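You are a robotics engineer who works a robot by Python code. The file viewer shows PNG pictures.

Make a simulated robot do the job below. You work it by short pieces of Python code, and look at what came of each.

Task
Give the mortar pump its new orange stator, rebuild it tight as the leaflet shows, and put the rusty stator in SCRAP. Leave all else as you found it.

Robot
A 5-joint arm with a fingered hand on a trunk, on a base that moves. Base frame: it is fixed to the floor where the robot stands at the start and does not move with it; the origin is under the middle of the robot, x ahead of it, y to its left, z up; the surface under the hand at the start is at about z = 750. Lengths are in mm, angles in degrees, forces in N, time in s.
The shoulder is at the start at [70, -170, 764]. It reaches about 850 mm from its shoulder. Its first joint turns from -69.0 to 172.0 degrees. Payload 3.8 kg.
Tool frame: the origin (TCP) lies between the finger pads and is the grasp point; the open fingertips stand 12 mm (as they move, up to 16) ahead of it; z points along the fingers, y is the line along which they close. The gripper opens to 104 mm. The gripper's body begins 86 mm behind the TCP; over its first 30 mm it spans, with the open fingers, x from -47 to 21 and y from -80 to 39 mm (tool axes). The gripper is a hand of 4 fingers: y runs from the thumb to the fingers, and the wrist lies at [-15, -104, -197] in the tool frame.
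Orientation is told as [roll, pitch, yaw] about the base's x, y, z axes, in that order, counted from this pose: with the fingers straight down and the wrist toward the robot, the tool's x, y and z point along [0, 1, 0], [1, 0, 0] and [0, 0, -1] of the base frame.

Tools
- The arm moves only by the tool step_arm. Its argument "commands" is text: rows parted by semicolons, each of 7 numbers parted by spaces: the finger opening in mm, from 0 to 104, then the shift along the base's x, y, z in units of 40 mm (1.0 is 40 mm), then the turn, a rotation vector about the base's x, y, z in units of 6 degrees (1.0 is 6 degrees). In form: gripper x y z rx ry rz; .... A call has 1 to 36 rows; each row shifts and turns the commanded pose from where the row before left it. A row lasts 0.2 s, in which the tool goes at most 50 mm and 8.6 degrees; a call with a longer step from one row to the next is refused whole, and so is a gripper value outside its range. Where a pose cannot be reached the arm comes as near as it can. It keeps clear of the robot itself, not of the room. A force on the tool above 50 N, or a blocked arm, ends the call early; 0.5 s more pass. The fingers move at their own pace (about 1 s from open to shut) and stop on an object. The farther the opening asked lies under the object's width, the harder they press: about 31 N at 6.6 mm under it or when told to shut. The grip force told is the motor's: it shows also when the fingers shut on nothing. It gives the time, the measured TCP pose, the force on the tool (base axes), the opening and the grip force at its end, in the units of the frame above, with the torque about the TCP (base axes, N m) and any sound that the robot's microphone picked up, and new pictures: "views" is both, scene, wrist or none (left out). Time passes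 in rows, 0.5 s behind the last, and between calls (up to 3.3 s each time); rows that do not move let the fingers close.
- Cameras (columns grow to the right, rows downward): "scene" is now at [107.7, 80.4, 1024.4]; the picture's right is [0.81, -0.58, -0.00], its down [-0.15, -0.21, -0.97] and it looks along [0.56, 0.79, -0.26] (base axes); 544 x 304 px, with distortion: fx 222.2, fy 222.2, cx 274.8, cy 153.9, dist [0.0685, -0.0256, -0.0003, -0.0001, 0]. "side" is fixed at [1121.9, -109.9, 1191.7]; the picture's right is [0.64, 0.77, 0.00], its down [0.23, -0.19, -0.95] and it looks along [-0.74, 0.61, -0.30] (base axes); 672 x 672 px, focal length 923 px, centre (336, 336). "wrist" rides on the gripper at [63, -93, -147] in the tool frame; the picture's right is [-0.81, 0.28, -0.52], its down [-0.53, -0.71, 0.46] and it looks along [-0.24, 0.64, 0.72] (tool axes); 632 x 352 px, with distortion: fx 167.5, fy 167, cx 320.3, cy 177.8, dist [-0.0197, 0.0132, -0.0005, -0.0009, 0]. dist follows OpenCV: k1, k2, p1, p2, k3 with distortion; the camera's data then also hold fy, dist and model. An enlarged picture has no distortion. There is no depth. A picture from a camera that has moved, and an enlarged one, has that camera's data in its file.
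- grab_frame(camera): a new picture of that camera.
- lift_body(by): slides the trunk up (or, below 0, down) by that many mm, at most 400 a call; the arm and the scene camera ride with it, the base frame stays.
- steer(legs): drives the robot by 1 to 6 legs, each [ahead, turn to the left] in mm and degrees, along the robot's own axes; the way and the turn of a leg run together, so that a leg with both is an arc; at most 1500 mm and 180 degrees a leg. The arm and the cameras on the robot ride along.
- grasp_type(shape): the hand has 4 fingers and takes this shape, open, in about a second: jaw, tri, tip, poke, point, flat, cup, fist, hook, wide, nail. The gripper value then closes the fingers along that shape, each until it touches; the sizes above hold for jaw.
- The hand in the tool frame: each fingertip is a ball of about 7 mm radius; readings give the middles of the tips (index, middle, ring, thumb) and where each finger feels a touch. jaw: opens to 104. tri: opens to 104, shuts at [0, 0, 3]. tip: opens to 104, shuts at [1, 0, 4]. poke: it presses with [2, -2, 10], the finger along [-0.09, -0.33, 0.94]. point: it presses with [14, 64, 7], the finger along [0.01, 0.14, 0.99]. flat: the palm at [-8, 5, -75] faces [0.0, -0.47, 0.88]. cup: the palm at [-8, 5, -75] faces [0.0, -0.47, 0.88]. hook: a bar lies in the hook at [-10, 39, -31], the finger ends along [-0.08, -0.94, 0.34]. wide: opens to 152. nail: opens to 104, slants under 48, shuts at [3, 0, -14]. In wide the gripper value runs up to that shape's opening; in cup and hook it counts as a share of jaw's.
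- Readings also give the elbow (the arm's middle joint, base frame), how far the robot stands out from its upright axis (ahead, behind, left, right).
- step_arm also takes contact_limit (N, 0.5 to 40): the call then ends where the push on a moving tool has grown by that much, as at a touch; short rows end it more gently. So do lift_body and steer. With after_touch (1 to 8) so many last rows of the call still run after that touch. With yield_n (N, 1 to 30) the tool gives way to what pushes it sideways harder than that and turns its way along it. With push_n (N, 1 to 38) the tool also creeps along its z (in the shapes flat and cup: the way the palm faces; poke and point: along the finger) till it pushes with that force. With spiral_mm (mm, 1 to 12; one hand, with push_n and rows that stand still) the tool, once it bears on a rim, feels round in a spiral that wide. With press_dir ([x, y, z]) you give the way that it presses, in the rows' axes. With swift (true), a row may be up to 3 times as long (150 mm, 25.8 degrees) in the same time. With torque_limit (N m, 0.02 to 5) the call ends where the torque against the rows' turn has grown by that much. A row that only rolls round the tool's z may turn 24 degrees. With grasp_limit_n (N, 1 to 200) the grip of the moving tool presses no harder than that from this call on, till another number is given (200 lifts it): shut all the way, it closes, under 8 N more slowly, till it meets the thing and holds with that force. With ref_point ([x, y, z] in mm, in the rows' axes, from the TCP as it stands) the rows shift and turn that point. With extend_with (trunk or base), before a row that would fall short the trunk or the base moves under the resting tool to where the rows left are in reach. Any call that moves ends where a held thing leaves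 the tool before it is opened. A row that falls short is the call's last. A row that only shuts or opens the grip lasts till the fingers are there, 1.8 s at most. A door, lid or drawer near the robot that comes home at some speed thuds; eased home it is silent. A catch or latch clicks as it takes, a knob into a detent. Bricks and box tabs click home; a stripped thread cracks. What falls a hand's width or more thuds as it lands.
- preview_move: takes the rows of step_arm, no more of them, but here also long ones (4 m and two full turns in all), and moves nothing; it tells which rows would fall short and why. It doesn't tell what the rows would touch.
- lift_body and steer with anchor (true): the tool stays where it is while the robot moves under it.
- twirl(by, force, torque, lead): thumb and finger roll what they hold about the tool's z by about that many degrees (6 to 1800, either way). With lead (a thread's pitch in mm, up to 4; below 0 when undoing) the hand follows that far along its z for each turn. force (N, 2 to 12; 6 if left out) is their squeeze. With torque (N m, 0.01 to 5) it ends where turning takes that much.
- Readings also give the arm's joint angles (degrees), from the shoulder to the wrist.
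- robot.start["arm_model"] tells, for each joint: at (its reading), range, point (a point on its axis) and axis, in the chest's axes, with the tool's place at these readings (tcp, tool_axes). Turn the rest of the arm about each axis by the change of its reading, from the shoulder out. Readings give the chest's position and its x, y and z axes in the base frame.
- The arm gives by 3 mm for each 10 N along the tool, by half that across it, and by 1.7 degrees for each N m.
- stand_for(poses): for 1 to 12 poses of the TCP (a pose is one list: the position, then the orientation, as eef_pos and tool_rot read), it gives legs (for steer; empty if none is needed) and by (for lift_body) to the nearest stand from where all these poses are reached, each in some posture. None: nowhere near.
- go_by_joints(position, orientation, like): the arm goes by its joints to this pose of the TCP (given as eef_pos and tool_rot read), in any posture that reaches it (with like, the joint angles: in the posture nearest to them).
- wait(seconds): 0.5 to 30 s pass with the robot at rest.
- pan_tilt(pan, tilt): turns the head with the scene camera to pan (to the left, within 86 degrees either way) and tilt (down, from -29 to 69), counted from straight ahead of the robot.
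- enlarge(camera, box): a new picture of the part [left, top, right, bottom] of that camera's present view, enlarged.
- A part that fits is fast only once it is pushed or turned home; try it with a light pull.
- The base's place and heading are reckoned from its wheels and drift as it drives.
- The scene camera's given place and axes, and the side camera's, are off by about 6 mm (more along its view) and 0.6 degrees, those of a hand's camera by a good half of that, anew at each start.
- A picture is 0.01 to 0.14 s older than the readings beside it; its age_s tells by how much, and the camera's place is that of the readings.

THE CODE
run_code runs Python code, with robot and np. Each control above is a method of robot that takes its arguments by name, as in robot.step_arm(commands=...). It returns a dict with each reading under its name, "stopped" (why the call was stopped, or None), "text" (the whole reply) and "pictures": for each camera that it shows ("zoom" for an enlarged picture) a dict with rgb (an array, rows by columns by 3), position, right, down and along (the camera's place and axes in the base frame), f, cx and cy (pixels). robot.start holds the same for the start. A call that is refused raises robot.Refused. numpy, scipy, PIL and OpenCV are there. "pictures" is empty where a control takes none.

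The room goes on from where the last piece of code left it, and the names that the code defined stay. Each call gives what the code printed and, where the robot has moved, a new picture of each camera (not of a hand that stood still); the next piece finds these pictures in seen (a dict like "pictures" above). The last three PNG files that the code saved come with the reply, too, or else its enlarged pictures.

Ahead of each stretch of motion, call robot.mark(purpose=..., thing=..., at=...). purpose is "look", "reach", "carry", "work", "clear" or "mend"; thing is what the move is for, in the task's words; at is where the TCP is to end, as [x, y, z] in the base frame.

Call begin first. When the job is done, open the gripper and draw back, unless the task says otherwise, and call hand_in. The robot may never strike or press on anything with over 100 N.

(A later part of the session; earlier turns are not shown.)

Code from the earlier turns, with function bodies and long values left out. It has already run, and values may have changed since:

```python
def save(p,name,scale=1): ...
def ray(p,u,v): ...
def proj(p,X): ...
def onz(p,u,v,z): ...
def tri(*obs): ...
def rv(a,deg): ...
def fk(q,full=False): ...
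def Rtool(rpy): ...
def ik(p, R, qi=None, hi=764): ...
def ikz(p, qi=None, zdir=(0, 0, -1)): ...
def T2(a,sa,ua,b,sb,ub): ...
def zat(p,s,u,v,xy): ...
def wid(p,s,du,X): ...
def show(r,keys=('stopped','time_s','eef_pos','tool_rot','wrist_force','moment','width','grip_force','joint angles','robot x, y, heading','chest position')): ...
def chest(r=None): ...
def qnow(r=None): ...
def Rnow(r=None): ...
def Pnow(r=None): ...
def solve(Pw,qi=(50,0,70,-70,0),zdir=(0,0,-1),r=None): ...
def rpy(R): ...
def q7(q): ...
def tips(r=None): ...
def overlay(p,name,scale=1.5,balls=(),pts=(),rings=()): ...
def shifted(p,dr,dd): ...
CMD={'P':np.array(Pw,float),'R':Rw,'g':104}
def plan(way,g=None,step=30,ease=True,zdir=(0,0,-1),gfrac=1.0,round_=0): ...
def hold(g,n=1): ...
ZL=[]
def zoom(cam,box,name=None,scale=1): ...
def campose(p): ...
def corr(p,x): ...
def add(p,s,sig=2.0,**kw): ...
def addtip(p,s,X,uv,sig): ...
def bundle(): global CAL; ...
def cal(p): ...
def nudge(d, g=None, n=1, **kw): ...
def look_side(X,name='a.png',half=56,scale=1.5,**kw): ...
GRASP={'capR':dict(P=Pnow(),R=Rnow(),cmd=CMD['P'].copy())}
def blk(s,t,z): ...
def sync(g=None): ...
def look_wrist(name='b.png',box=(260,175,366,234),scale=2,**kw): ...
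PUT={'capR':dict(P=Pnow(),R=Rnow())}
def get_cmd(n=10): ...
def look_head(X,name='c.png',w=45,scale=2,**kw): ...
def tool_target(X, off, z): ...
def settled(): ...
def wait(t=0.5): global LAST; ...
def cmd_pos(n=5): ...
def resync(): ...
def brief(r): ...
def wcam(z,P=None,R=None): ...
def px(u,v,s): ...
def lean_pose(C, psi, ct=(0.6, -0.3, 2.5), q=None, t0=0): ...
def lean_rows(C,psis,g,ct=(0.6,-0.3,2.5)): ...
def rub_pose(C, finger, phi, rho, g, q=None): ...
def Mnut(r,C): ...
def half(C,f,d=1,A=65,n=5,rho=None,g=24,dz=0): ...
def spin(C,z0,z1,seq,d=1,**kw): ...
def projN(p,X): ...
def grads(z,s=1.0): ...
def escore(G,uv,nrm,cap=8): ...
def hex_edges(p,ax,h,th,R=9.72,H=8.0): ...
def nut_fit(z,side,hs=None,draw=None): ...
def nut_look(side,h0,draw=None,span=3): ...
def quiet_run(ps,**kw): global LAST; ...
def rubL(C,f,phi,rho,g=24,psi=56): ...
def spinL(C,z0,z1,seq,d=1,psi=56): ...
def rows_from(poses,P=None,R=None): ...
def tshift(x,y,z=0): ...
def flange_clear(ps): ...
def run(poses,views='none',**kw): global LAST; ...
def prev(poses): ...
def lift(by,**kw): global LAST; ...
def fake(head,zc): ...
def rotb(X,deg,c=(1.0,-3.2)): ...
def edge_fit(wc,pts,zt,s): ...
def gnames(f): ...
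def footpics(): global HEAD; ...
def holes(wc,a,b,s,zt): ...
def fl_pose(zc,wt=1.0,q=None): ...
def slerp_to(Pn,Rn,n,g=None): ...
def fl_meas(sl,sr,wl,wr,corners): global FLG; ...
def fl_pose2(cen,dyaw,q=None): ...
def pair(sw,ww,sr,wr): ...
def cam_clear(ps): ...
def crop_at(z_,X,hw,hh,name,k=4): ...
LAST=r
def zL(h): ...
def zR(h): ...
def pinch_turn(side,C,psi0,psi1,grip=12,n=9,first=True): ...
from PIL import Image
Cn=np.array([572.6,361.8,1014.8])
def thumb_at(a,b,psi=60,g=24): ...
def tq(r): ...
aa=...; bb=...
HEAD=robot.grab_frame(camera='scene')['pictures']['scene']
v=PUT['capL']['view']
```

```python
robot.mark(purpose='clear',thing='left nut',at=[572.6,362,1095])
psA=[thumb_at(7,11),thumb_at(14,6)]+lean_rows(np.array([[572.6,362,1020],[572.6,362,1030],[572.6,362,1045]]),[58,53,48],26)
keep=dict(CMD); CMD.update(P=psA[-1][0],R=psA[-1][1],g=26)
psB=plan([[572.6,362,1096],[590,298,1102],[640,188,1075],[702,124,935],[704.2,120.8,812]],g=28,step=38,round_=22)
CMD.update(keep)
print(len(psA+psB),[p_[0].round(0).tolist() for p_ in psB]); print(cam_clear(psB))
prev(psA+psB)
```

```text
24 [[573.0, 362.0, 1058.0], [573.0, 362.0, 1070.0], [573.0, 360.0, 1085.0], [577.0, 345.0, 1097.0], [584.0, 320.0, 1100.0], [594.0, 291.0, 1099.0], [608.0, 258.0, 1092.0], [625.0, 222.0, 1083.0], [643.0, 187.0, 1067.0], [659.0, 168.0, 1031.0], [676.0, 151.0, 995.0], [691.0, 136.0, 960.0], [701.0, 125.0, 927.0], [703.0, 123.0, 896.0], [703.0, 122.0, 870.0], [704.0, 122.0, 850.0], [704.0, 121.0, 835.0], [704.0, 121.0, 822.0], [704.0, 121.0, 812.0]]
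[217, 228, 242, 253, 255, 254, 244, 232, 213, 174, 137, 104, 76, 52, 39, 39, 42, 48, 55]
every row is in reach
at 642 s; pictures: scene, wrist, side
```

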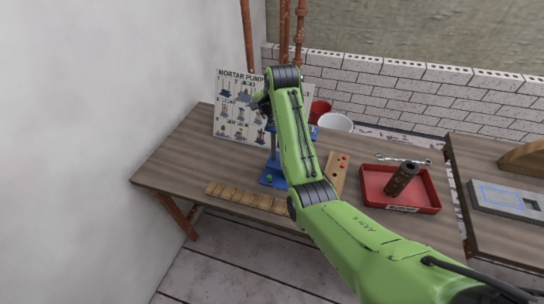

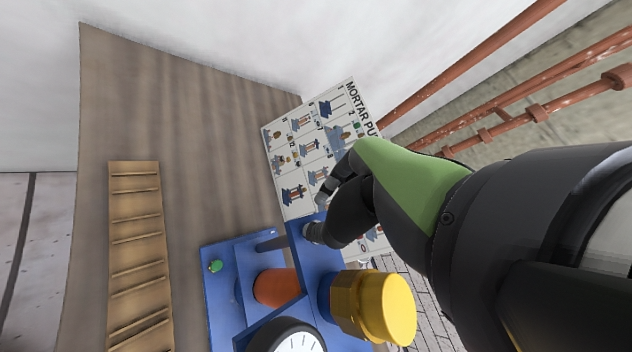

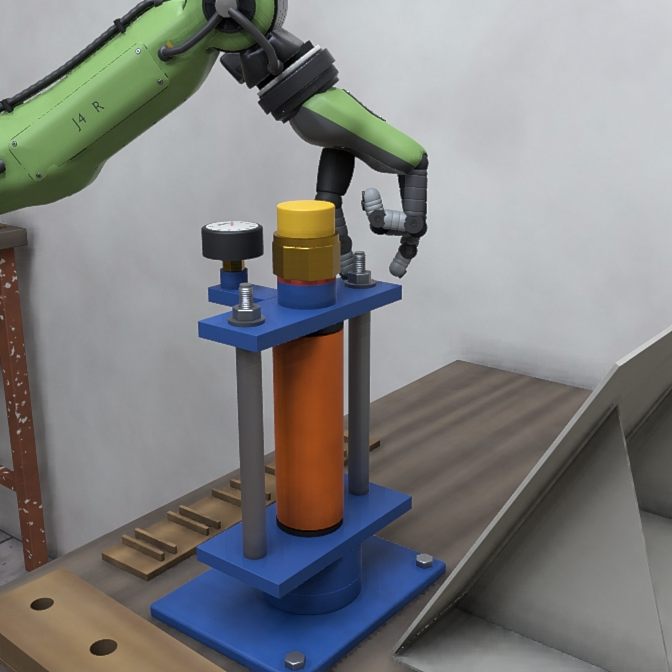

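```python
run(psA+psB[:3])
print(nut_look('L',-0.2,'a.png',span=0.8),nut_look('R',0.1,None,span=0.8))
if not LAST['stopped']:
    robot.mark(purpose='reach',thing='red cap for the left rod',at=[704,121,792])
    run(psB[3:])
    zw=look_wrist(None,[260,175,366,264]); wc=wcam(zw,CMD['P'],CMD['R'])
    overlay(wc,'b.png',1.5,rings=[([704.2,120.8,796],8.5),([704.2,120.8,781],8.5)])
```

```text
t 644.4 stop:  | P [571.0, 360.5, 1085.1] cmd [ 573.3  359.9 1085.4] rot [0.0, 0.1, 48.1] F [1.1, -0.2, -1.1] M [-0.03, 0.03, 0.01] w 29.7 gf 0.0 tips [0.1, 20.7, 4.1] [-0.2, -21.9, 2.5] {}
(np.float64(-0.25), np.float64(8.0), np.float64(2.74)) (np.float64(0.05), np.float64(52.0), np.float64(2.74))
t 648.2 stop:  | P [702.0, 122.4, 812.5] cmd [704.2 120.8 812. ] rot [-0.1, 0.2, 6.6] F [0.0, -0.3, 0.1] M [0.04, 0.01, 0.01] w 29.4 gf 0.0 tips [0.1, 20.7, 4.1] [-0.2, -21.9, 2.5] {}
at 648 s; pictures: scene, wrist, side, a.png, b.png
```

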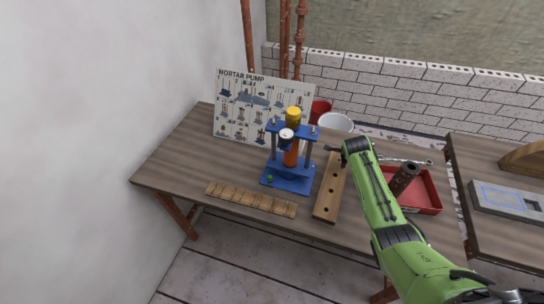

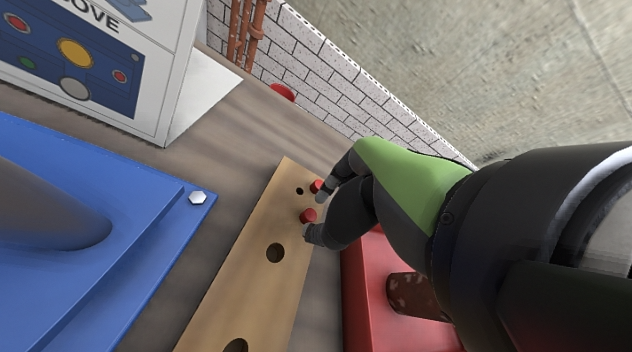

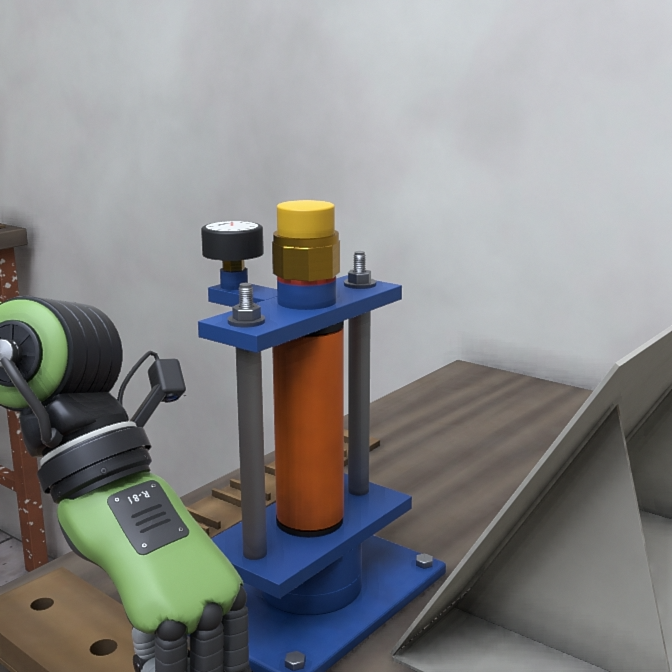

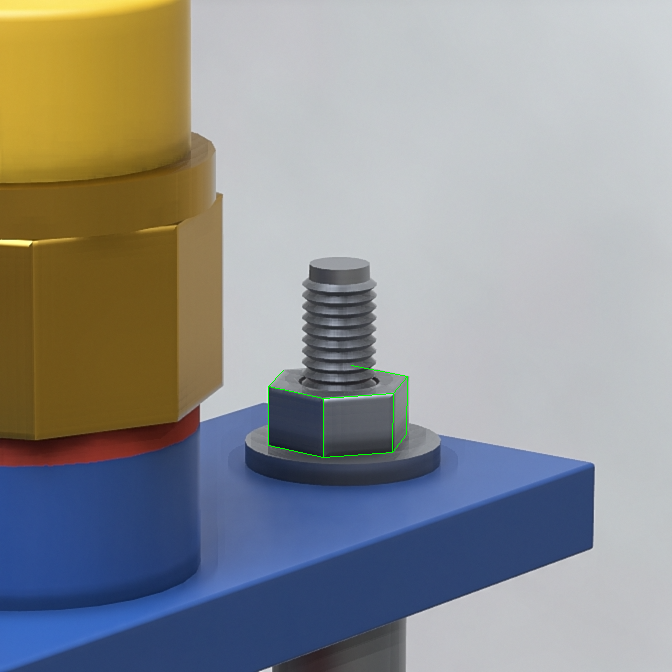

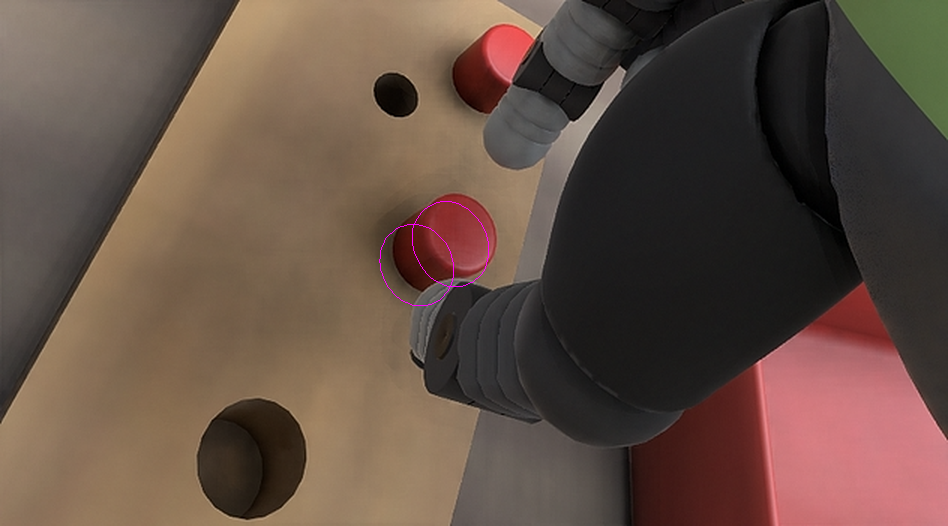

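```python
v=PUT['capL']['view']; print(v['rgb'].shape, zw['rgb'].shape)
w0=wcam(v,PUT['capL']['cmd'],PUT['capL']['R'])
for zt in (794,796,798):
    a=onz(w0,*px(617,233,1.5),zt); b=onz(wc,*px(461,233,1.5),zt); print(zt,a,b,'hole',onz(w0,*px(517,25,1.5),zt-15),onz(wc,*px(396,95,1.5),zt-15))
def redfit(z,wc_,C0,name=None):
    # fit centre (x,y) and top height of a red 17 x 15 cap by its outline
    rgb=z['rgb'].astype(float); m=((rgb[...,0]>1.6*rgb[...,1])&(rgb[...,0]>45))
    return m
Image.fromarray(zw['rgb'][100:220,240:360]).resize((960,960),Image.LANCZOS).save('a.png')
```

```text
(351, 632, 3) (351, 632, 3)
794 [692.7 125.6 794. ] [708.5 119.4 794. ] hole [717.5 146.5 779. ] [736.5 143.2 779. ]
796 [691.5 126.2 796. ] [707.3 120.  796. ] hole [716.2 146.8 781. ] [735.1 143.5 781. ]
798 [690.4 126.8 798. ] [706.1 120.6 798. ] hole [714.8 147.1 783. ] [733.7 143.8 783. ]
at 648 s; pictures: a.png
```

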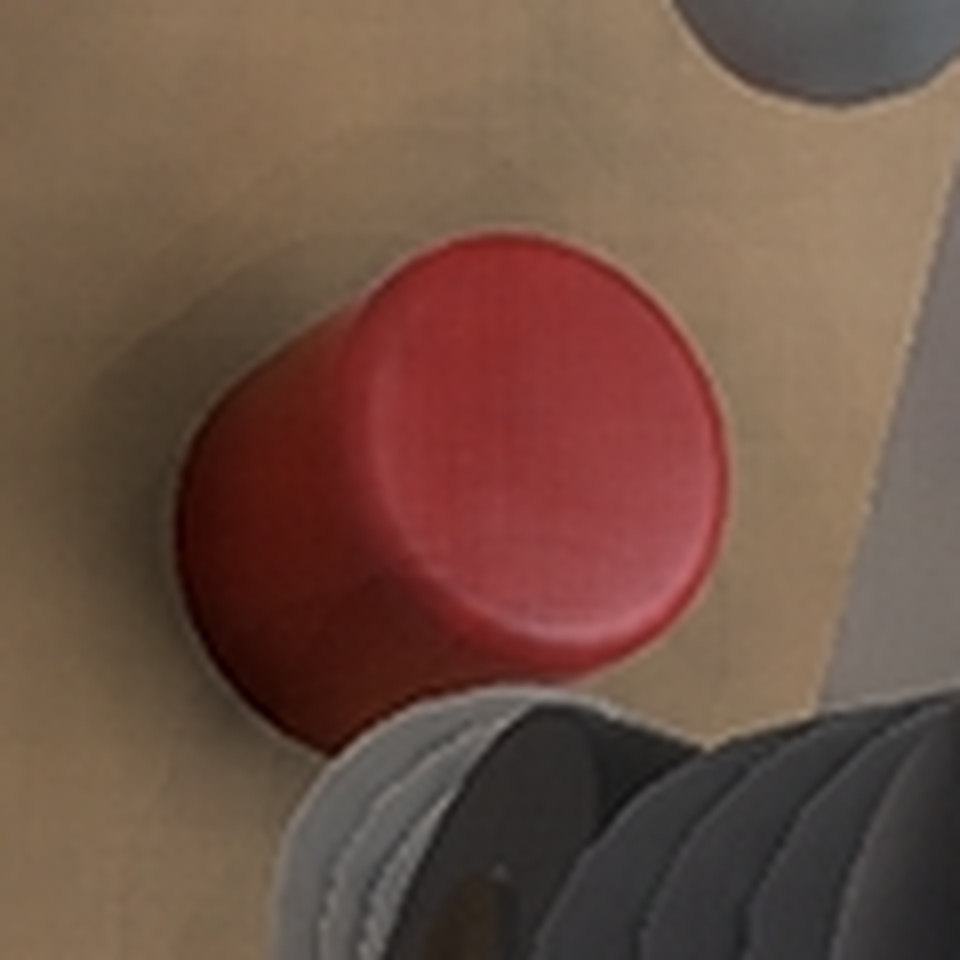

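```python
rd=v['read']; print({k:rd[k] for k in ('eef_pos','tool_rot','time_s')} if isinstance(rd,dict) else rd)
print(zw['read']['eef_pos'] if isinstance(zw['read'],dict) else zw['read'])
# outline of the cap now: top rim (far side) and bottom rim (near side), from the 8x crop
cr=lambda u,v_:((u+0.5)/8-0.5+240,(v_+0.5)/8-0.5+100)
top=[cr(*p_) for p_ in [(420,255),(510,232),(620,265),(695,350),(730,470),(700,590),(640,650),(590,677)]]
bot=[cr(*p_) for p_ in [(235,385),(190,450),(173,530),(200,630),(260,710),(325,753)]]
def circ(pts,zt):
    P=np.array([onz(wc,u,v_,zt) for u,v_ in pts])[:,:2]
    A=np.c_[2*P,np.ones(len(P))]; x=np.linalg.lstsq(A,(P**2).sum(1),rcond=None)[0]; return x[:2].round(1),round(np.sqrt(x[2]+x[0]**2+x[1]**2),2)
for zt in (792,794,796,798): print('top',zt,circ(top,zt))
for zt in (779,781,783,785): print('bot',zt,circ(bot,zt))
```

```text
{'eef_pos': [704.4, 121.3, 814.9], 'tool_rot': [-0.1, 0.2, 6.0], 'time_s': 62.4}
[702.0, 122.4, 812.5]
top 792 (array([709.5, 118.9]), np.float64(8.61))
top 794 (array([708.3, 119.5]), np.float64(8.51))
top 796 (array([707.1, 120.1]), np.float64(8.41))
top 798 (array([705.9, 120.7]), np.float64(8.31))
bot 779 (array([709. , 119.2]), np.float64(8.48))
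bot 781 (array([707.9, 119.8]), np.float64(8.39))
bot 783 (array([706.8, 120.4]), np.float64(8.3))
bot 785 (array([705.7, 120.9]), np.float64(8.2))
at 648 s; pictures: none, as the robot has not moved
```

```python
r=run(plan([[706.3,120.2,803],[706.3,120.2,792.3]],g=27,step=9,ease=False),contact_limit=5)
if not r['stopped']:
    run(hold(0,1),grasp_limit_n=12)
    for _ in range(2):
        if LAST['grip_force']>10: break
        run(hold(0,2))
zw=look_wrist(None,[260,175,366,264]); wc=wcam(zw,CMD['P'],CMD['R'])
overlay(wc,'b.png',1.5,rings=[([707.3,120,795.5],8.5),([707.3,120,781],8.5)])
```

```text
t 649.4 stop:  | P [704.5, 121.5, 791.5] cmd [706.3 120.2 792.3] rot [0.1, 0.2, 7.3] F [-0.5, -0.9, 0.4] M [-0.02, 0.01, -0.01] w 25.4 gf 0.0 tips [-0.3, 20.6, 3.9] [-0.3, -20.9, 3.1] {'touch': [[2.9, 22.6, 13.3], None, None, None]}
t 650.9 stop:  | P [704.4, 121.0, 791.2] cmd [706.3 120.2 792.3] rot [0.1, 0.2, 7.3] F [0.5, -0.5, 0.3] M [0.03, -0.01, 0.01] w 12.2 gf 12.2 tips [1.2, 11.3, 3.5] [-0.1, -14.4, 3.7] {'mean force': [0.17, 0.02, 0.27], 'touch': [[0.8, 7.5, 2.9], None, None, [-0.2, -8.6, 1.8]]}
at 651 s; pictures: scene, wrist, side, b.png
```

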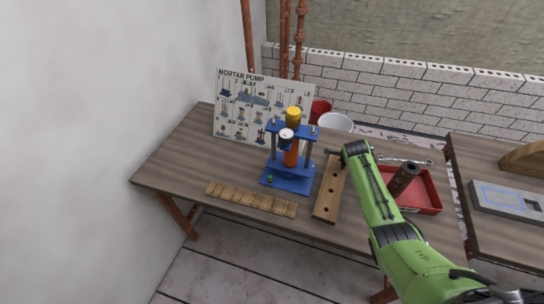

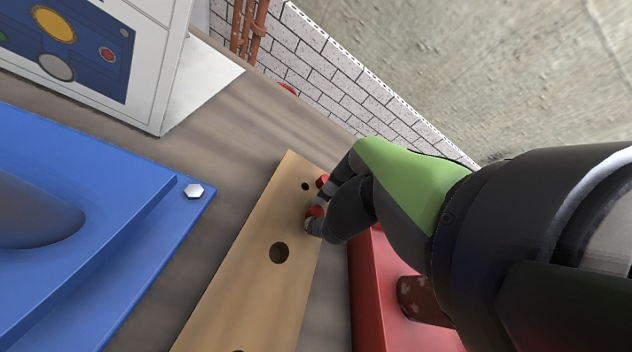

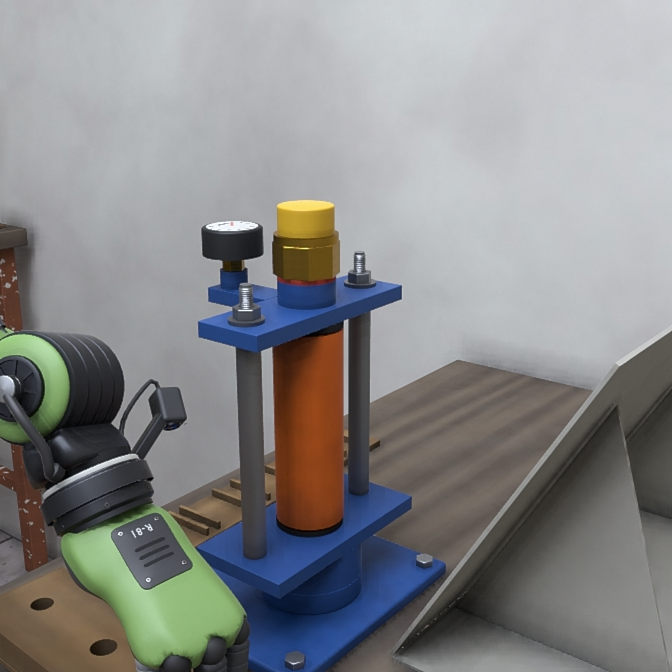

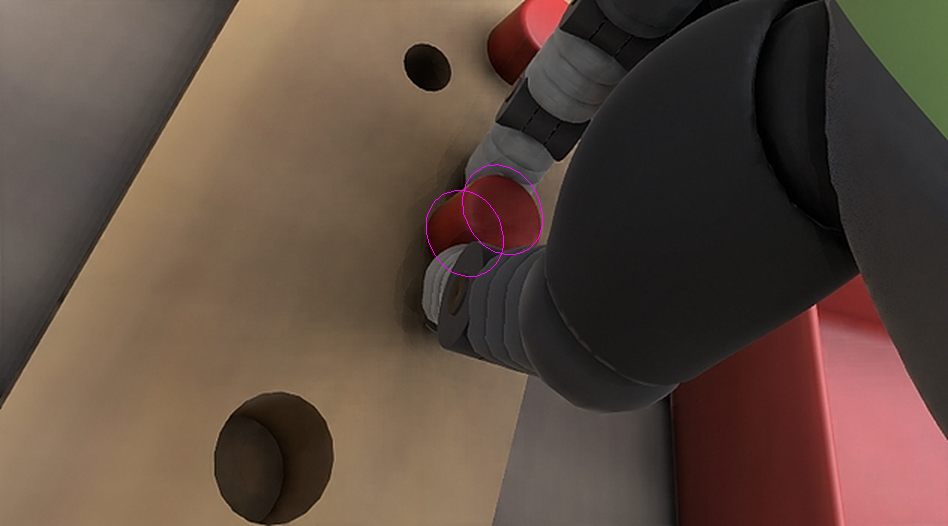

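```python
robot.mark(purpose='carry',thing='red cap for the left rod',at=[572.6,362,1031])
ps=plan([[705,121,830],[702,124,935],[640,188,1076],[590,298,1103],[572.6,362,1097],[572.6,362,1047]],g=0,step=36,round_=20)
print(len(ps),min(cam_clear(ps)))
if prev(ps):
    run(ps)
    zs=look_side([572.6,361.9,1034],'a.png',half=56,scale=1.2)
    zw=look_wrist('b.png',[285,185,345,235],1.5)
```

```text
21 38
every row is in reach
t 655.6 stop:  | P [570.5, 361.7, 1047.2] cmd [ 572.6  362.  1047. ] rot [0.3, 0.1, 48.0] F [0.1, 0.4, 0.2] M [0.0, -0.04, 0.03] w 12.2 gf 11.2 tips [1.2, 11.3, 3.5] [-0.1, -14.4, 3.7] {'touch': [[1.2, 7.1, 3.0], None, None, [-0.4, -9.7, 1.5]]}
at 656 s; pictures: scene, wrist, side, a.png, b.png
```

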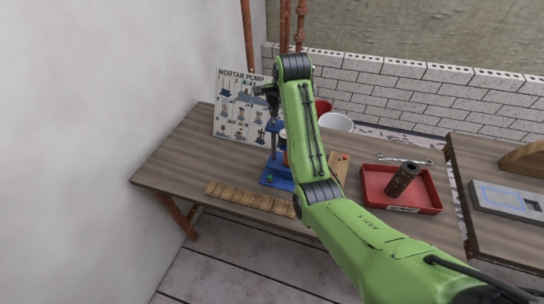

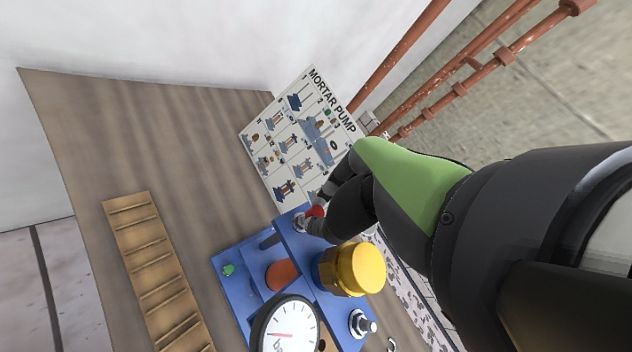

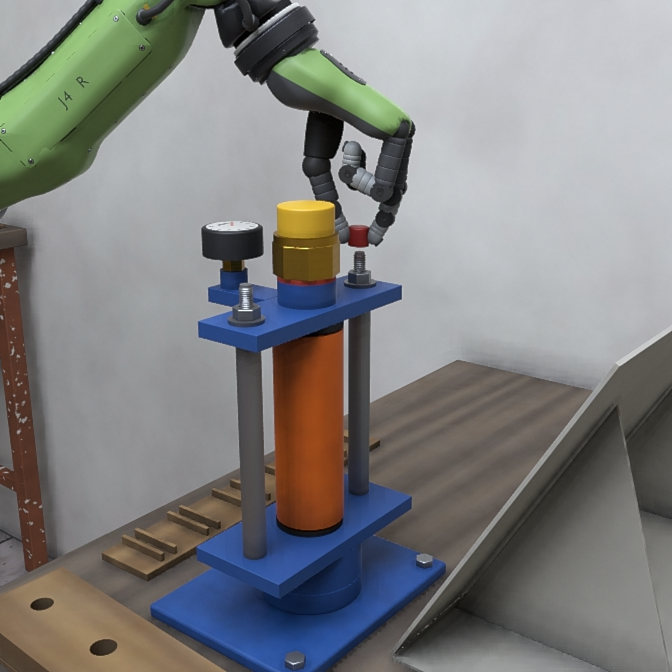

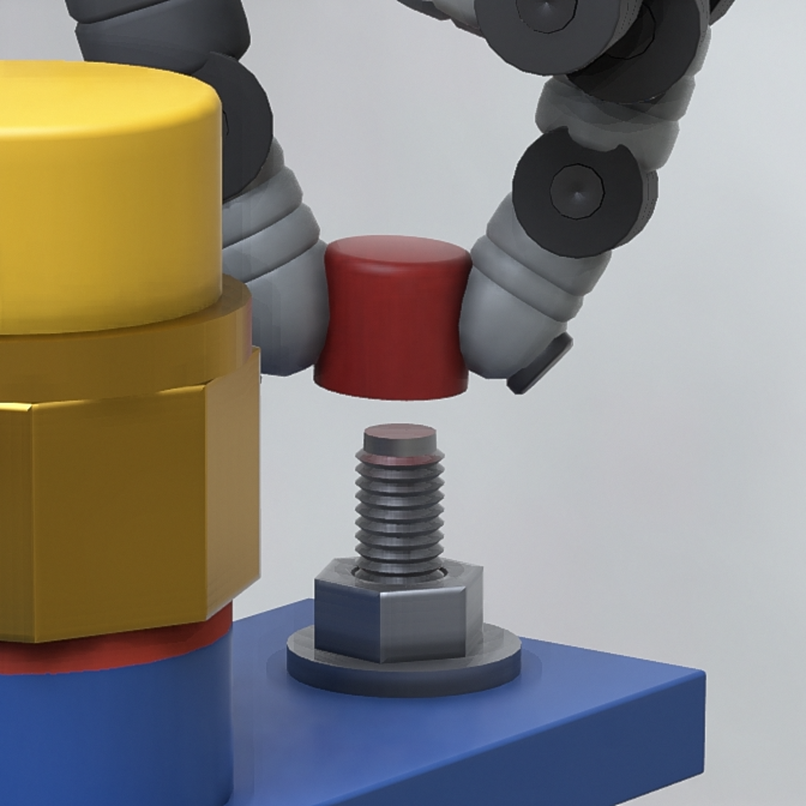

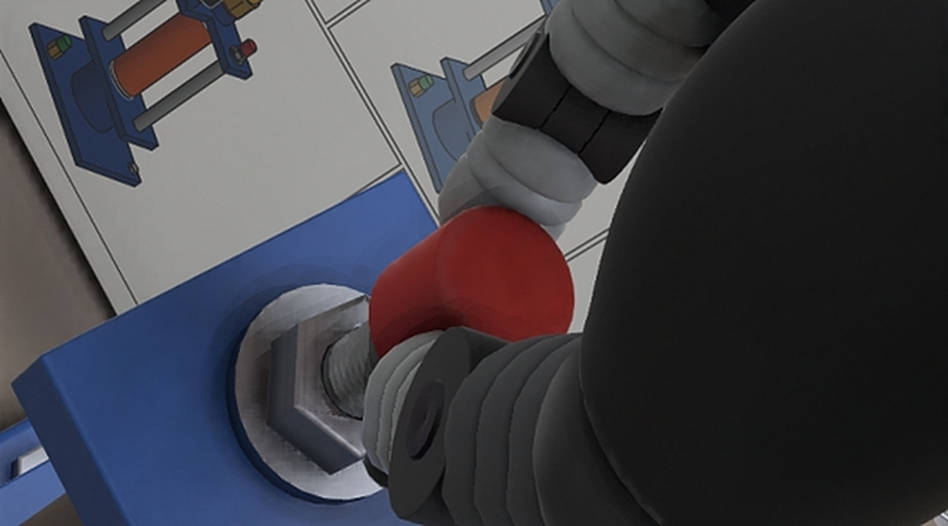

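```python
wc=wcam(zw,CMD['P'],CMD['R']); cs=cal(zs)
def on_side(u,v,guess):
    # point on the side ray nearest the guess
    o_,d_=cs['position'],None
    A=onz(cs,*px(u,v,1.2),guess[2]); return A
# washer rim and cap rims in the wrist view
print('washer',edge_fit(wc,[(320,285),(275,300),(245,335),(234,385),(245,435),(280,478),(325,498),(365,497)],1007.0,1.5))
for zt in (1006,1008): print('  ',zt,edge_fit(wc,[(320,285),(275,300),(245,335),(234,385),(245,435),(280,478),(325,498),(365,497)],zt,1.5))
for zt in (1035,1036,1037): print('cap bottom',zt,edge_fit(wc,[(388,266),(375,288),(369,318),(373,342),(381,357)],zt,1.5), onz(wc,*px(369,318,1.5),zt))
for zt in (1049,1050,1051): print('cap top',zt,edge_fit(wc,[(460,212),(495,207),(535,222),(563,255),(575,300),(568,332)],zt,1.5))
overlay(wc,'b.png',1.5,rings=[([572.6,362,1035.7],8.5),([572.6,362,1050],8.5),([572.6,361.9,1015.4],5.5),([572.6,361.9,1031],4),([572.6,361.9,1007],13)])
overlay(cs,'a.png',1.2,rings=[([572.6,362,1035.7],8.5),([572.6,362,1050],8.5),([572.6,361.9,1015.4],5.5),([572.6,361.9,1031],4)])
```

```text
washer (array([574.4, 361.3]), np.float64(12.938909935897822))
   1006 (array([575. , 361.4]), np.float64(13.006699663345513))
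   1008 (array([573.9, 361.2]), np.float64(12.871120208444095))
cap bottom 1035 (array([573.1, 361.3]), np.float64(8.119967982133675)) [ 565.4  363.9 1035. ]
cap bottom 1036 (array([572.5, 361.2]), np.float64(8.070111944732295)) [ 564.8  363.7 1036. ]
cap bottom 1037 (array([571.8, 361. ]), np.float64(8.020255907391476)) [ 564.2  363.5 1037. ]
cap top 1049 (array([573.4, 361.1]), np.float64(8.600965364692065))
cap top 1050 (array([572.7, 361. ]), np.float64(8.543189696848609))
cap top 1051 (array([572. , 360.8]), np.float64(8.48541402902507))
at 656 s; pictures: b.png, a.png
```

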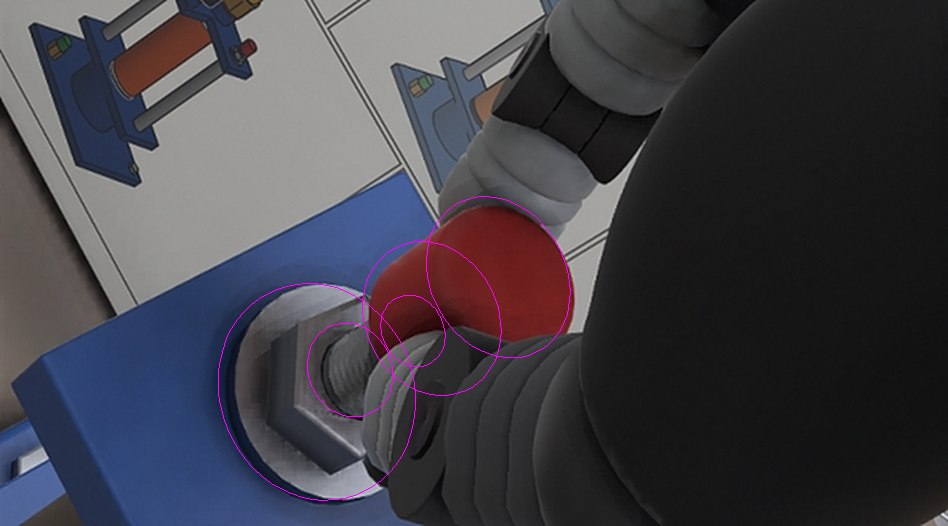

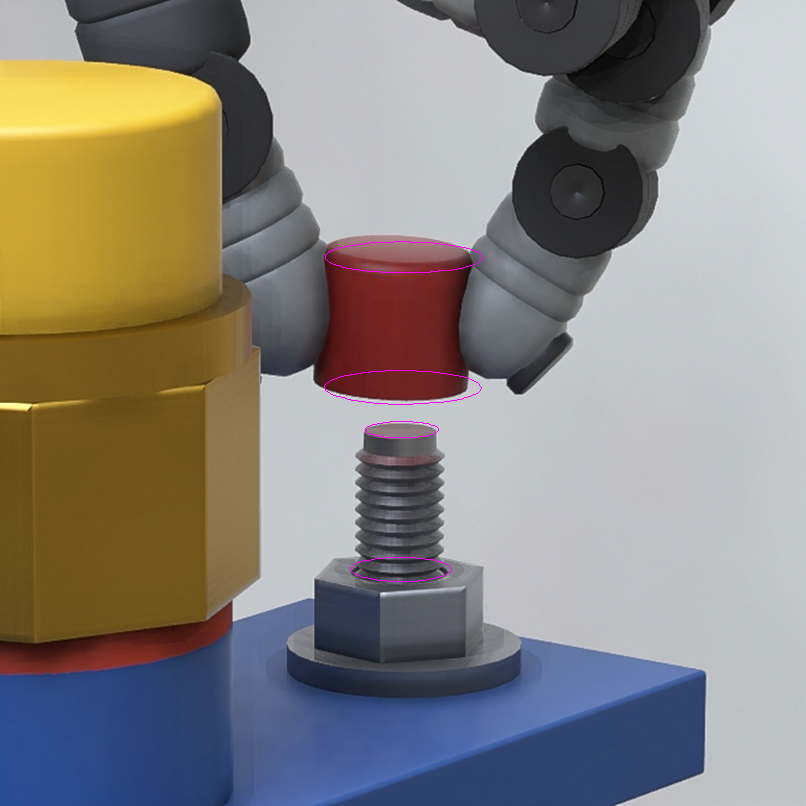

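```python
robot.mark(purpose='work',thing='red cap onto the left rod',at=[573.8,362.5,1030])
r=run(plan([[573.8,362.5,1044.5],[573.8,362.5,1031]],g=0,step=2.7,ease=False),contact_limit=5)
zs=look_side([572.6,361.9,1030],'a.png',half=56,scale=1.2)
```

```text
t 657.3 stop:  | P [572.6, 361.8, 1031.1] cmd [ 573.8  362.5 1031. ] rot [0.3, 0.1, 48.0] F [0.6, -2.0, 0.5] M [0.0, -0.01, 0.0] w 11.8 gf 11.7 tips [1.2, 11.3, 3.5] [1.2, -14.3, 2.0] {'touch': [[0.8, 6.6, 2.5], None, None, [0.1, -8.8, 1.7]]}
at 657 s; pictures: scene, wrist, side, a.png
```

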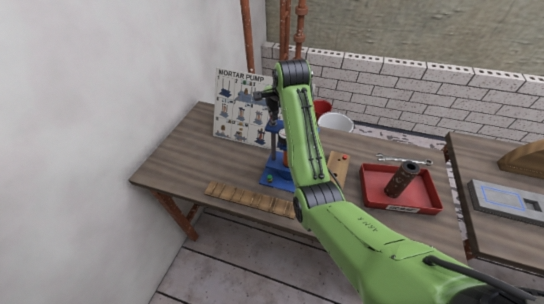

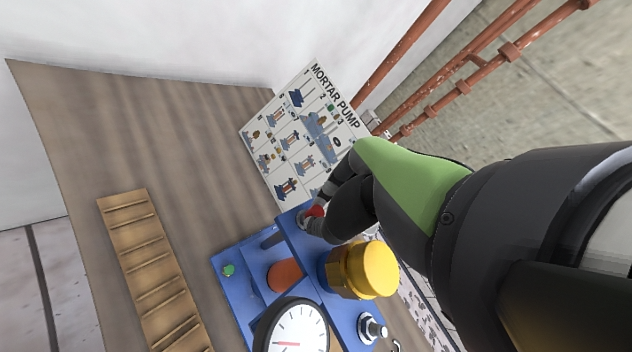

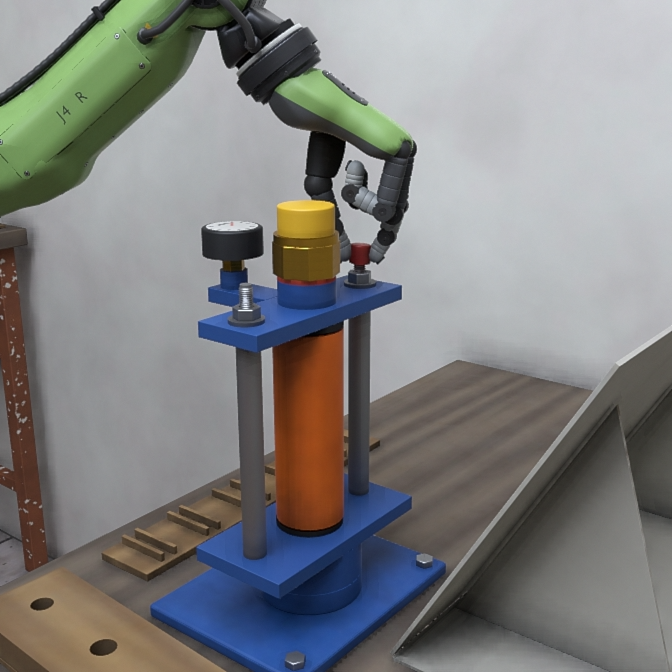

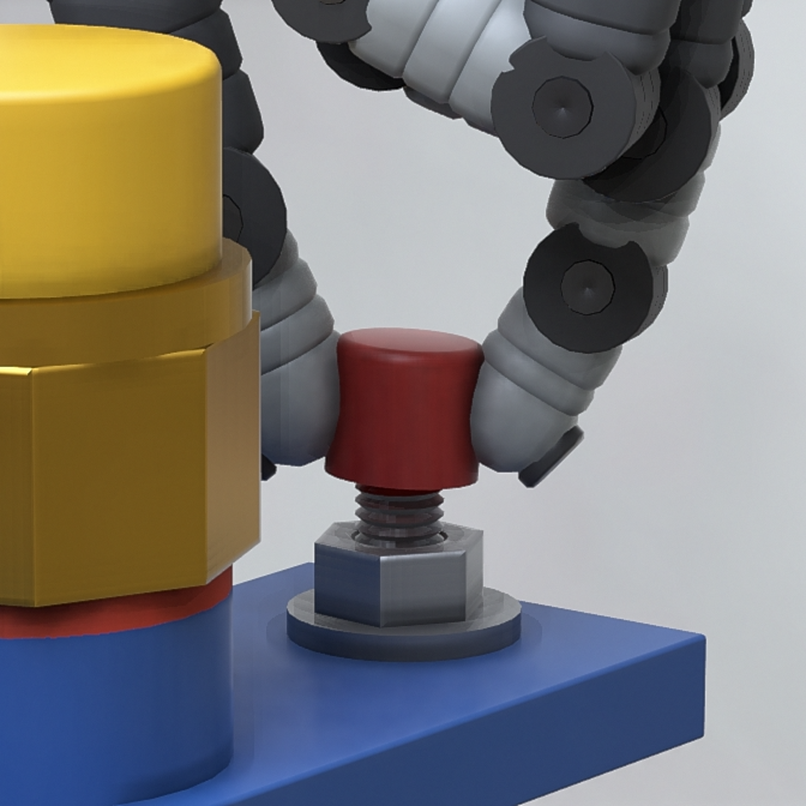

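```python
r=run(plan([[573.4,362.0,1030],[573.2,361.8,1024.5]],g=0,step=1.4,ease=False),contact_limit=10)
zs=look_side([572.6,361.9,1030],'a.png',half=56,scale=1.2)
overlay(cal(ZL[12]),'b.png',1.2,rings=[([572.6,361.9,1035],8.5),([572.6,361.9,1020],8.5)])
overlay(cal(zs),'a.png',1.2,rings=[([572.6,361.9,1035],8.5),([572.6,361.9,1020],8.5)])
```

```text
t 658.5 stop:  | P [570.7, 363.8, 1029.3] cmd [ 573.2  361.8 1024.5] rot [0.1, -0.4, 48.1] F [0.5, -2.7, 7.9] M [0.01, -0.03, -0.02] w 11.9 gf 12.1 tips [1.2, 11.3, 3.5] [1.2, -14.3, 2.0] {'touch': [[0.7, 6.7, 4.3], None, None, [0.4, -9.5, 1.8]]}
at 659 s; pictures: scene, wrist, side, b.png, a.png
```

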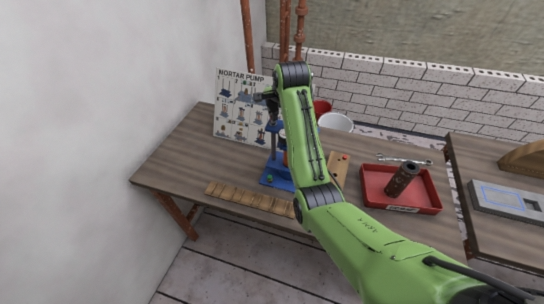

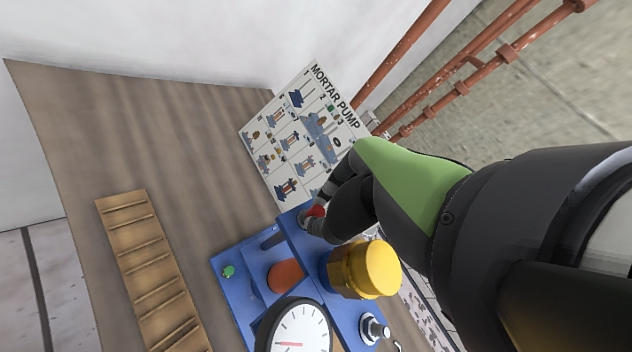

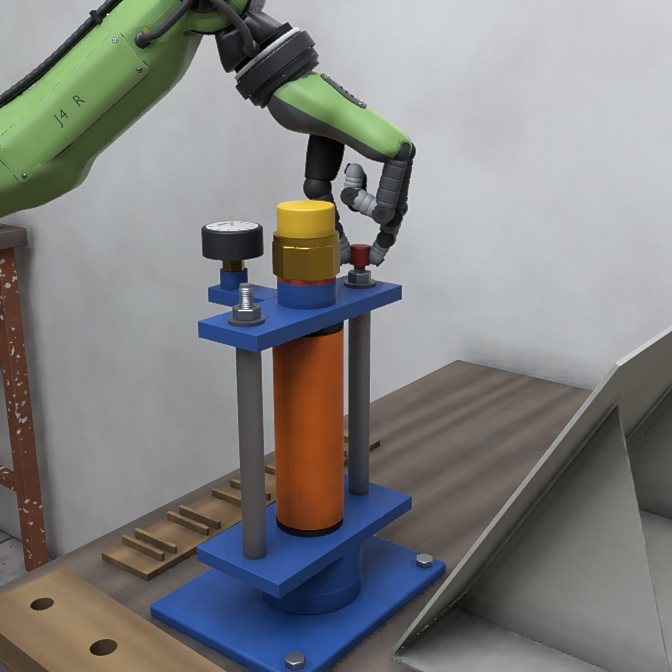

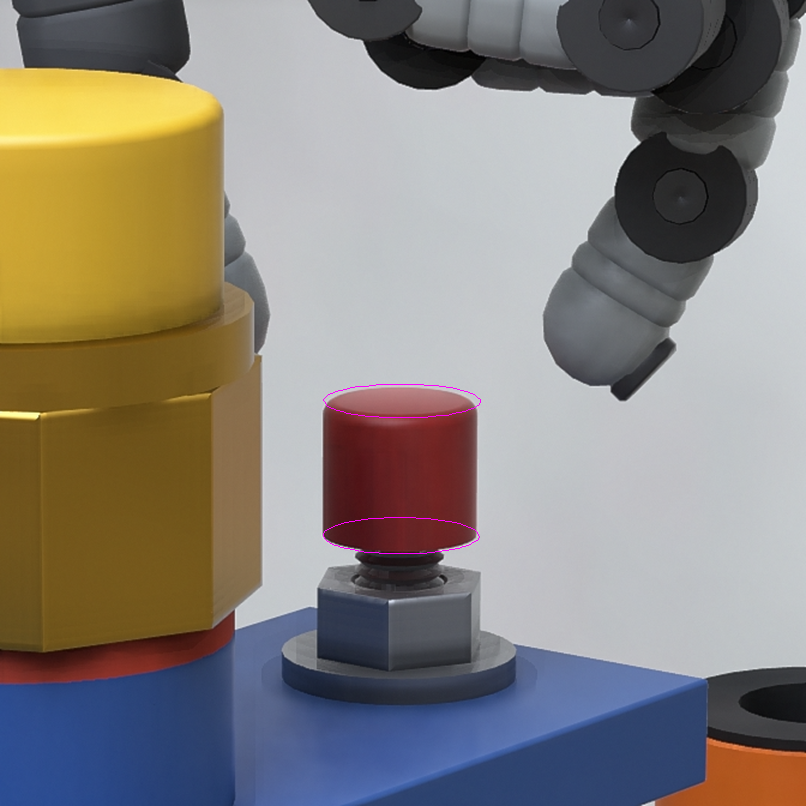

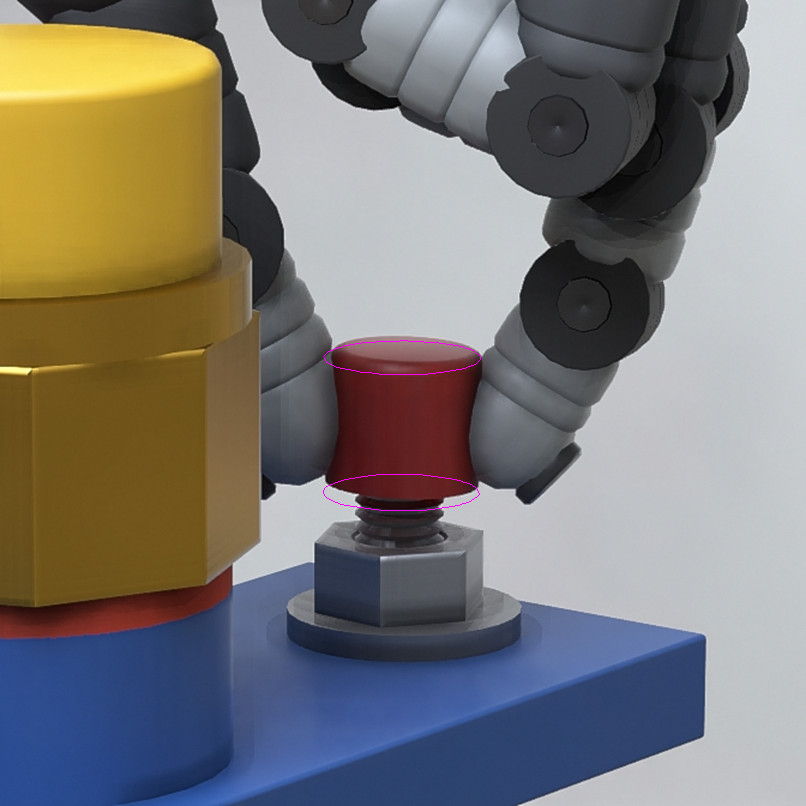

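```python
r=run(plan([[573.0,361.4,1020]],g=0,step=1.5,ease=False),contact_limit=11,grasp_limit_n=15)
print(r.get('heard'))
zs=look_side([572.6,361.9,1030],None,half=56,scale=1.2)
overlay(cal(zs),'a.png',1.2,rings=[([572.6,361.9,1035],8.5),([572.6,361.9,1020],8.5)])
```

```text
t 659.6 stop:  | P [572.2, 360.8, 1028.6] cmd [ 573.   361.4 1020. ] rot [0.2, -0.7, 47.9] F [2.9, -2.4, 12.8] M [-0.01, 0.03, -0.01] w 12.0 gf 14.8 tips [5.7, 8.9, 4.2] [-1.1, -13.3, 2.4] {'touch': [[5.4, 6.2, 3.5], None, None, [-0.4, -8.8, 1.8]], 'heard': 'snap'}
snap
at 660 s; pictures: scene, wrist, side, a.png
```

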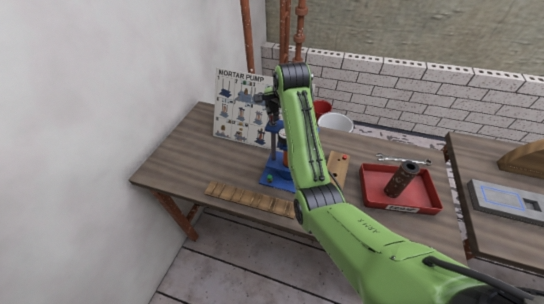

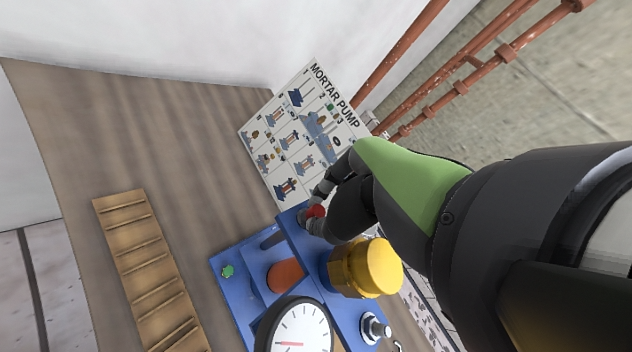

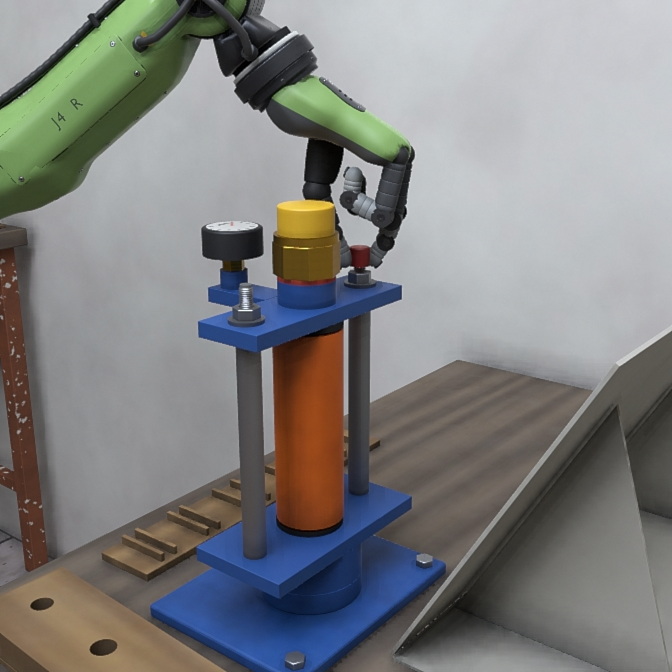

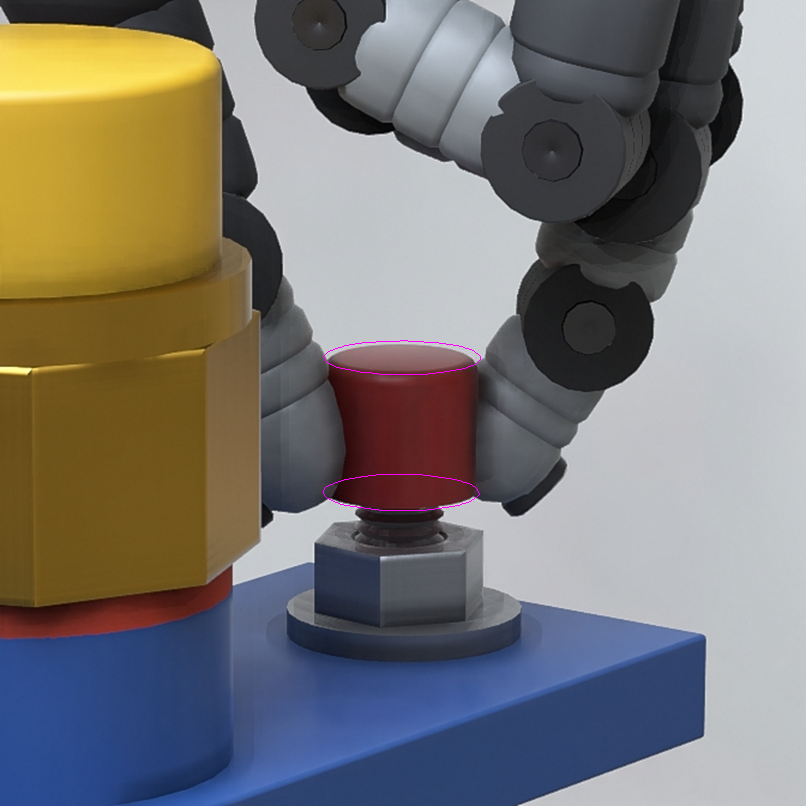

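```python
r=run(plan([[573.2,361.8,1030.3]],g=0,step=3.5,ease=False)+[(np.array([573.2,361.8,1030.3]),CMD['R'],0)]*0,grasp_limit_n=11)
if r['wrist_force'][2]>-1.8:
    r=run(nudge([0,0,1.3])+[]) 
zs=look_side([572.6,361.9,1030],None,half=56,scale=1.2)
overlay(cal(zs),'a.png',1.2,rings=[([572.6,361.9,1035],8.5),([572.6,361.9,1020],8.5)])
```

```text
t 660.7 stop:  | P [570.9, 362.7, 1029.5] cmd [ 573.2  361.8 1030.3] rot [0.1, 0.0, 48.2] F [2.3, -4.2, -0.3] M [0.01, -0.05, 0.05] w 10.6 gf 11.6 tips [1.5, 10.9, 4.5] [1.6, -13.8, 2.4] {'touch': [[1.2, 6.6, 4.6], None, None, [0.8, -9.3, 2.2]]}
t 661.2 stop:  | P [571.2, 362.4, 1029.8] cmd [ 573.2  361.8 1031.6] rot [0.1, 0.1, 48.2] F [3.7, -3.2, -0.2] M [0.04, -0.08, 0.03] w 10.2 gf 10.8 tips [1.5, 10.9, 4.5] [3.0, -14.0, 2.8] {'touch': [[0.6, 6.9, 4.3], None, None, [1.8, -8.6, 1.6]]}
at 661 s; pictures: scene, wrist, side, a.png
```

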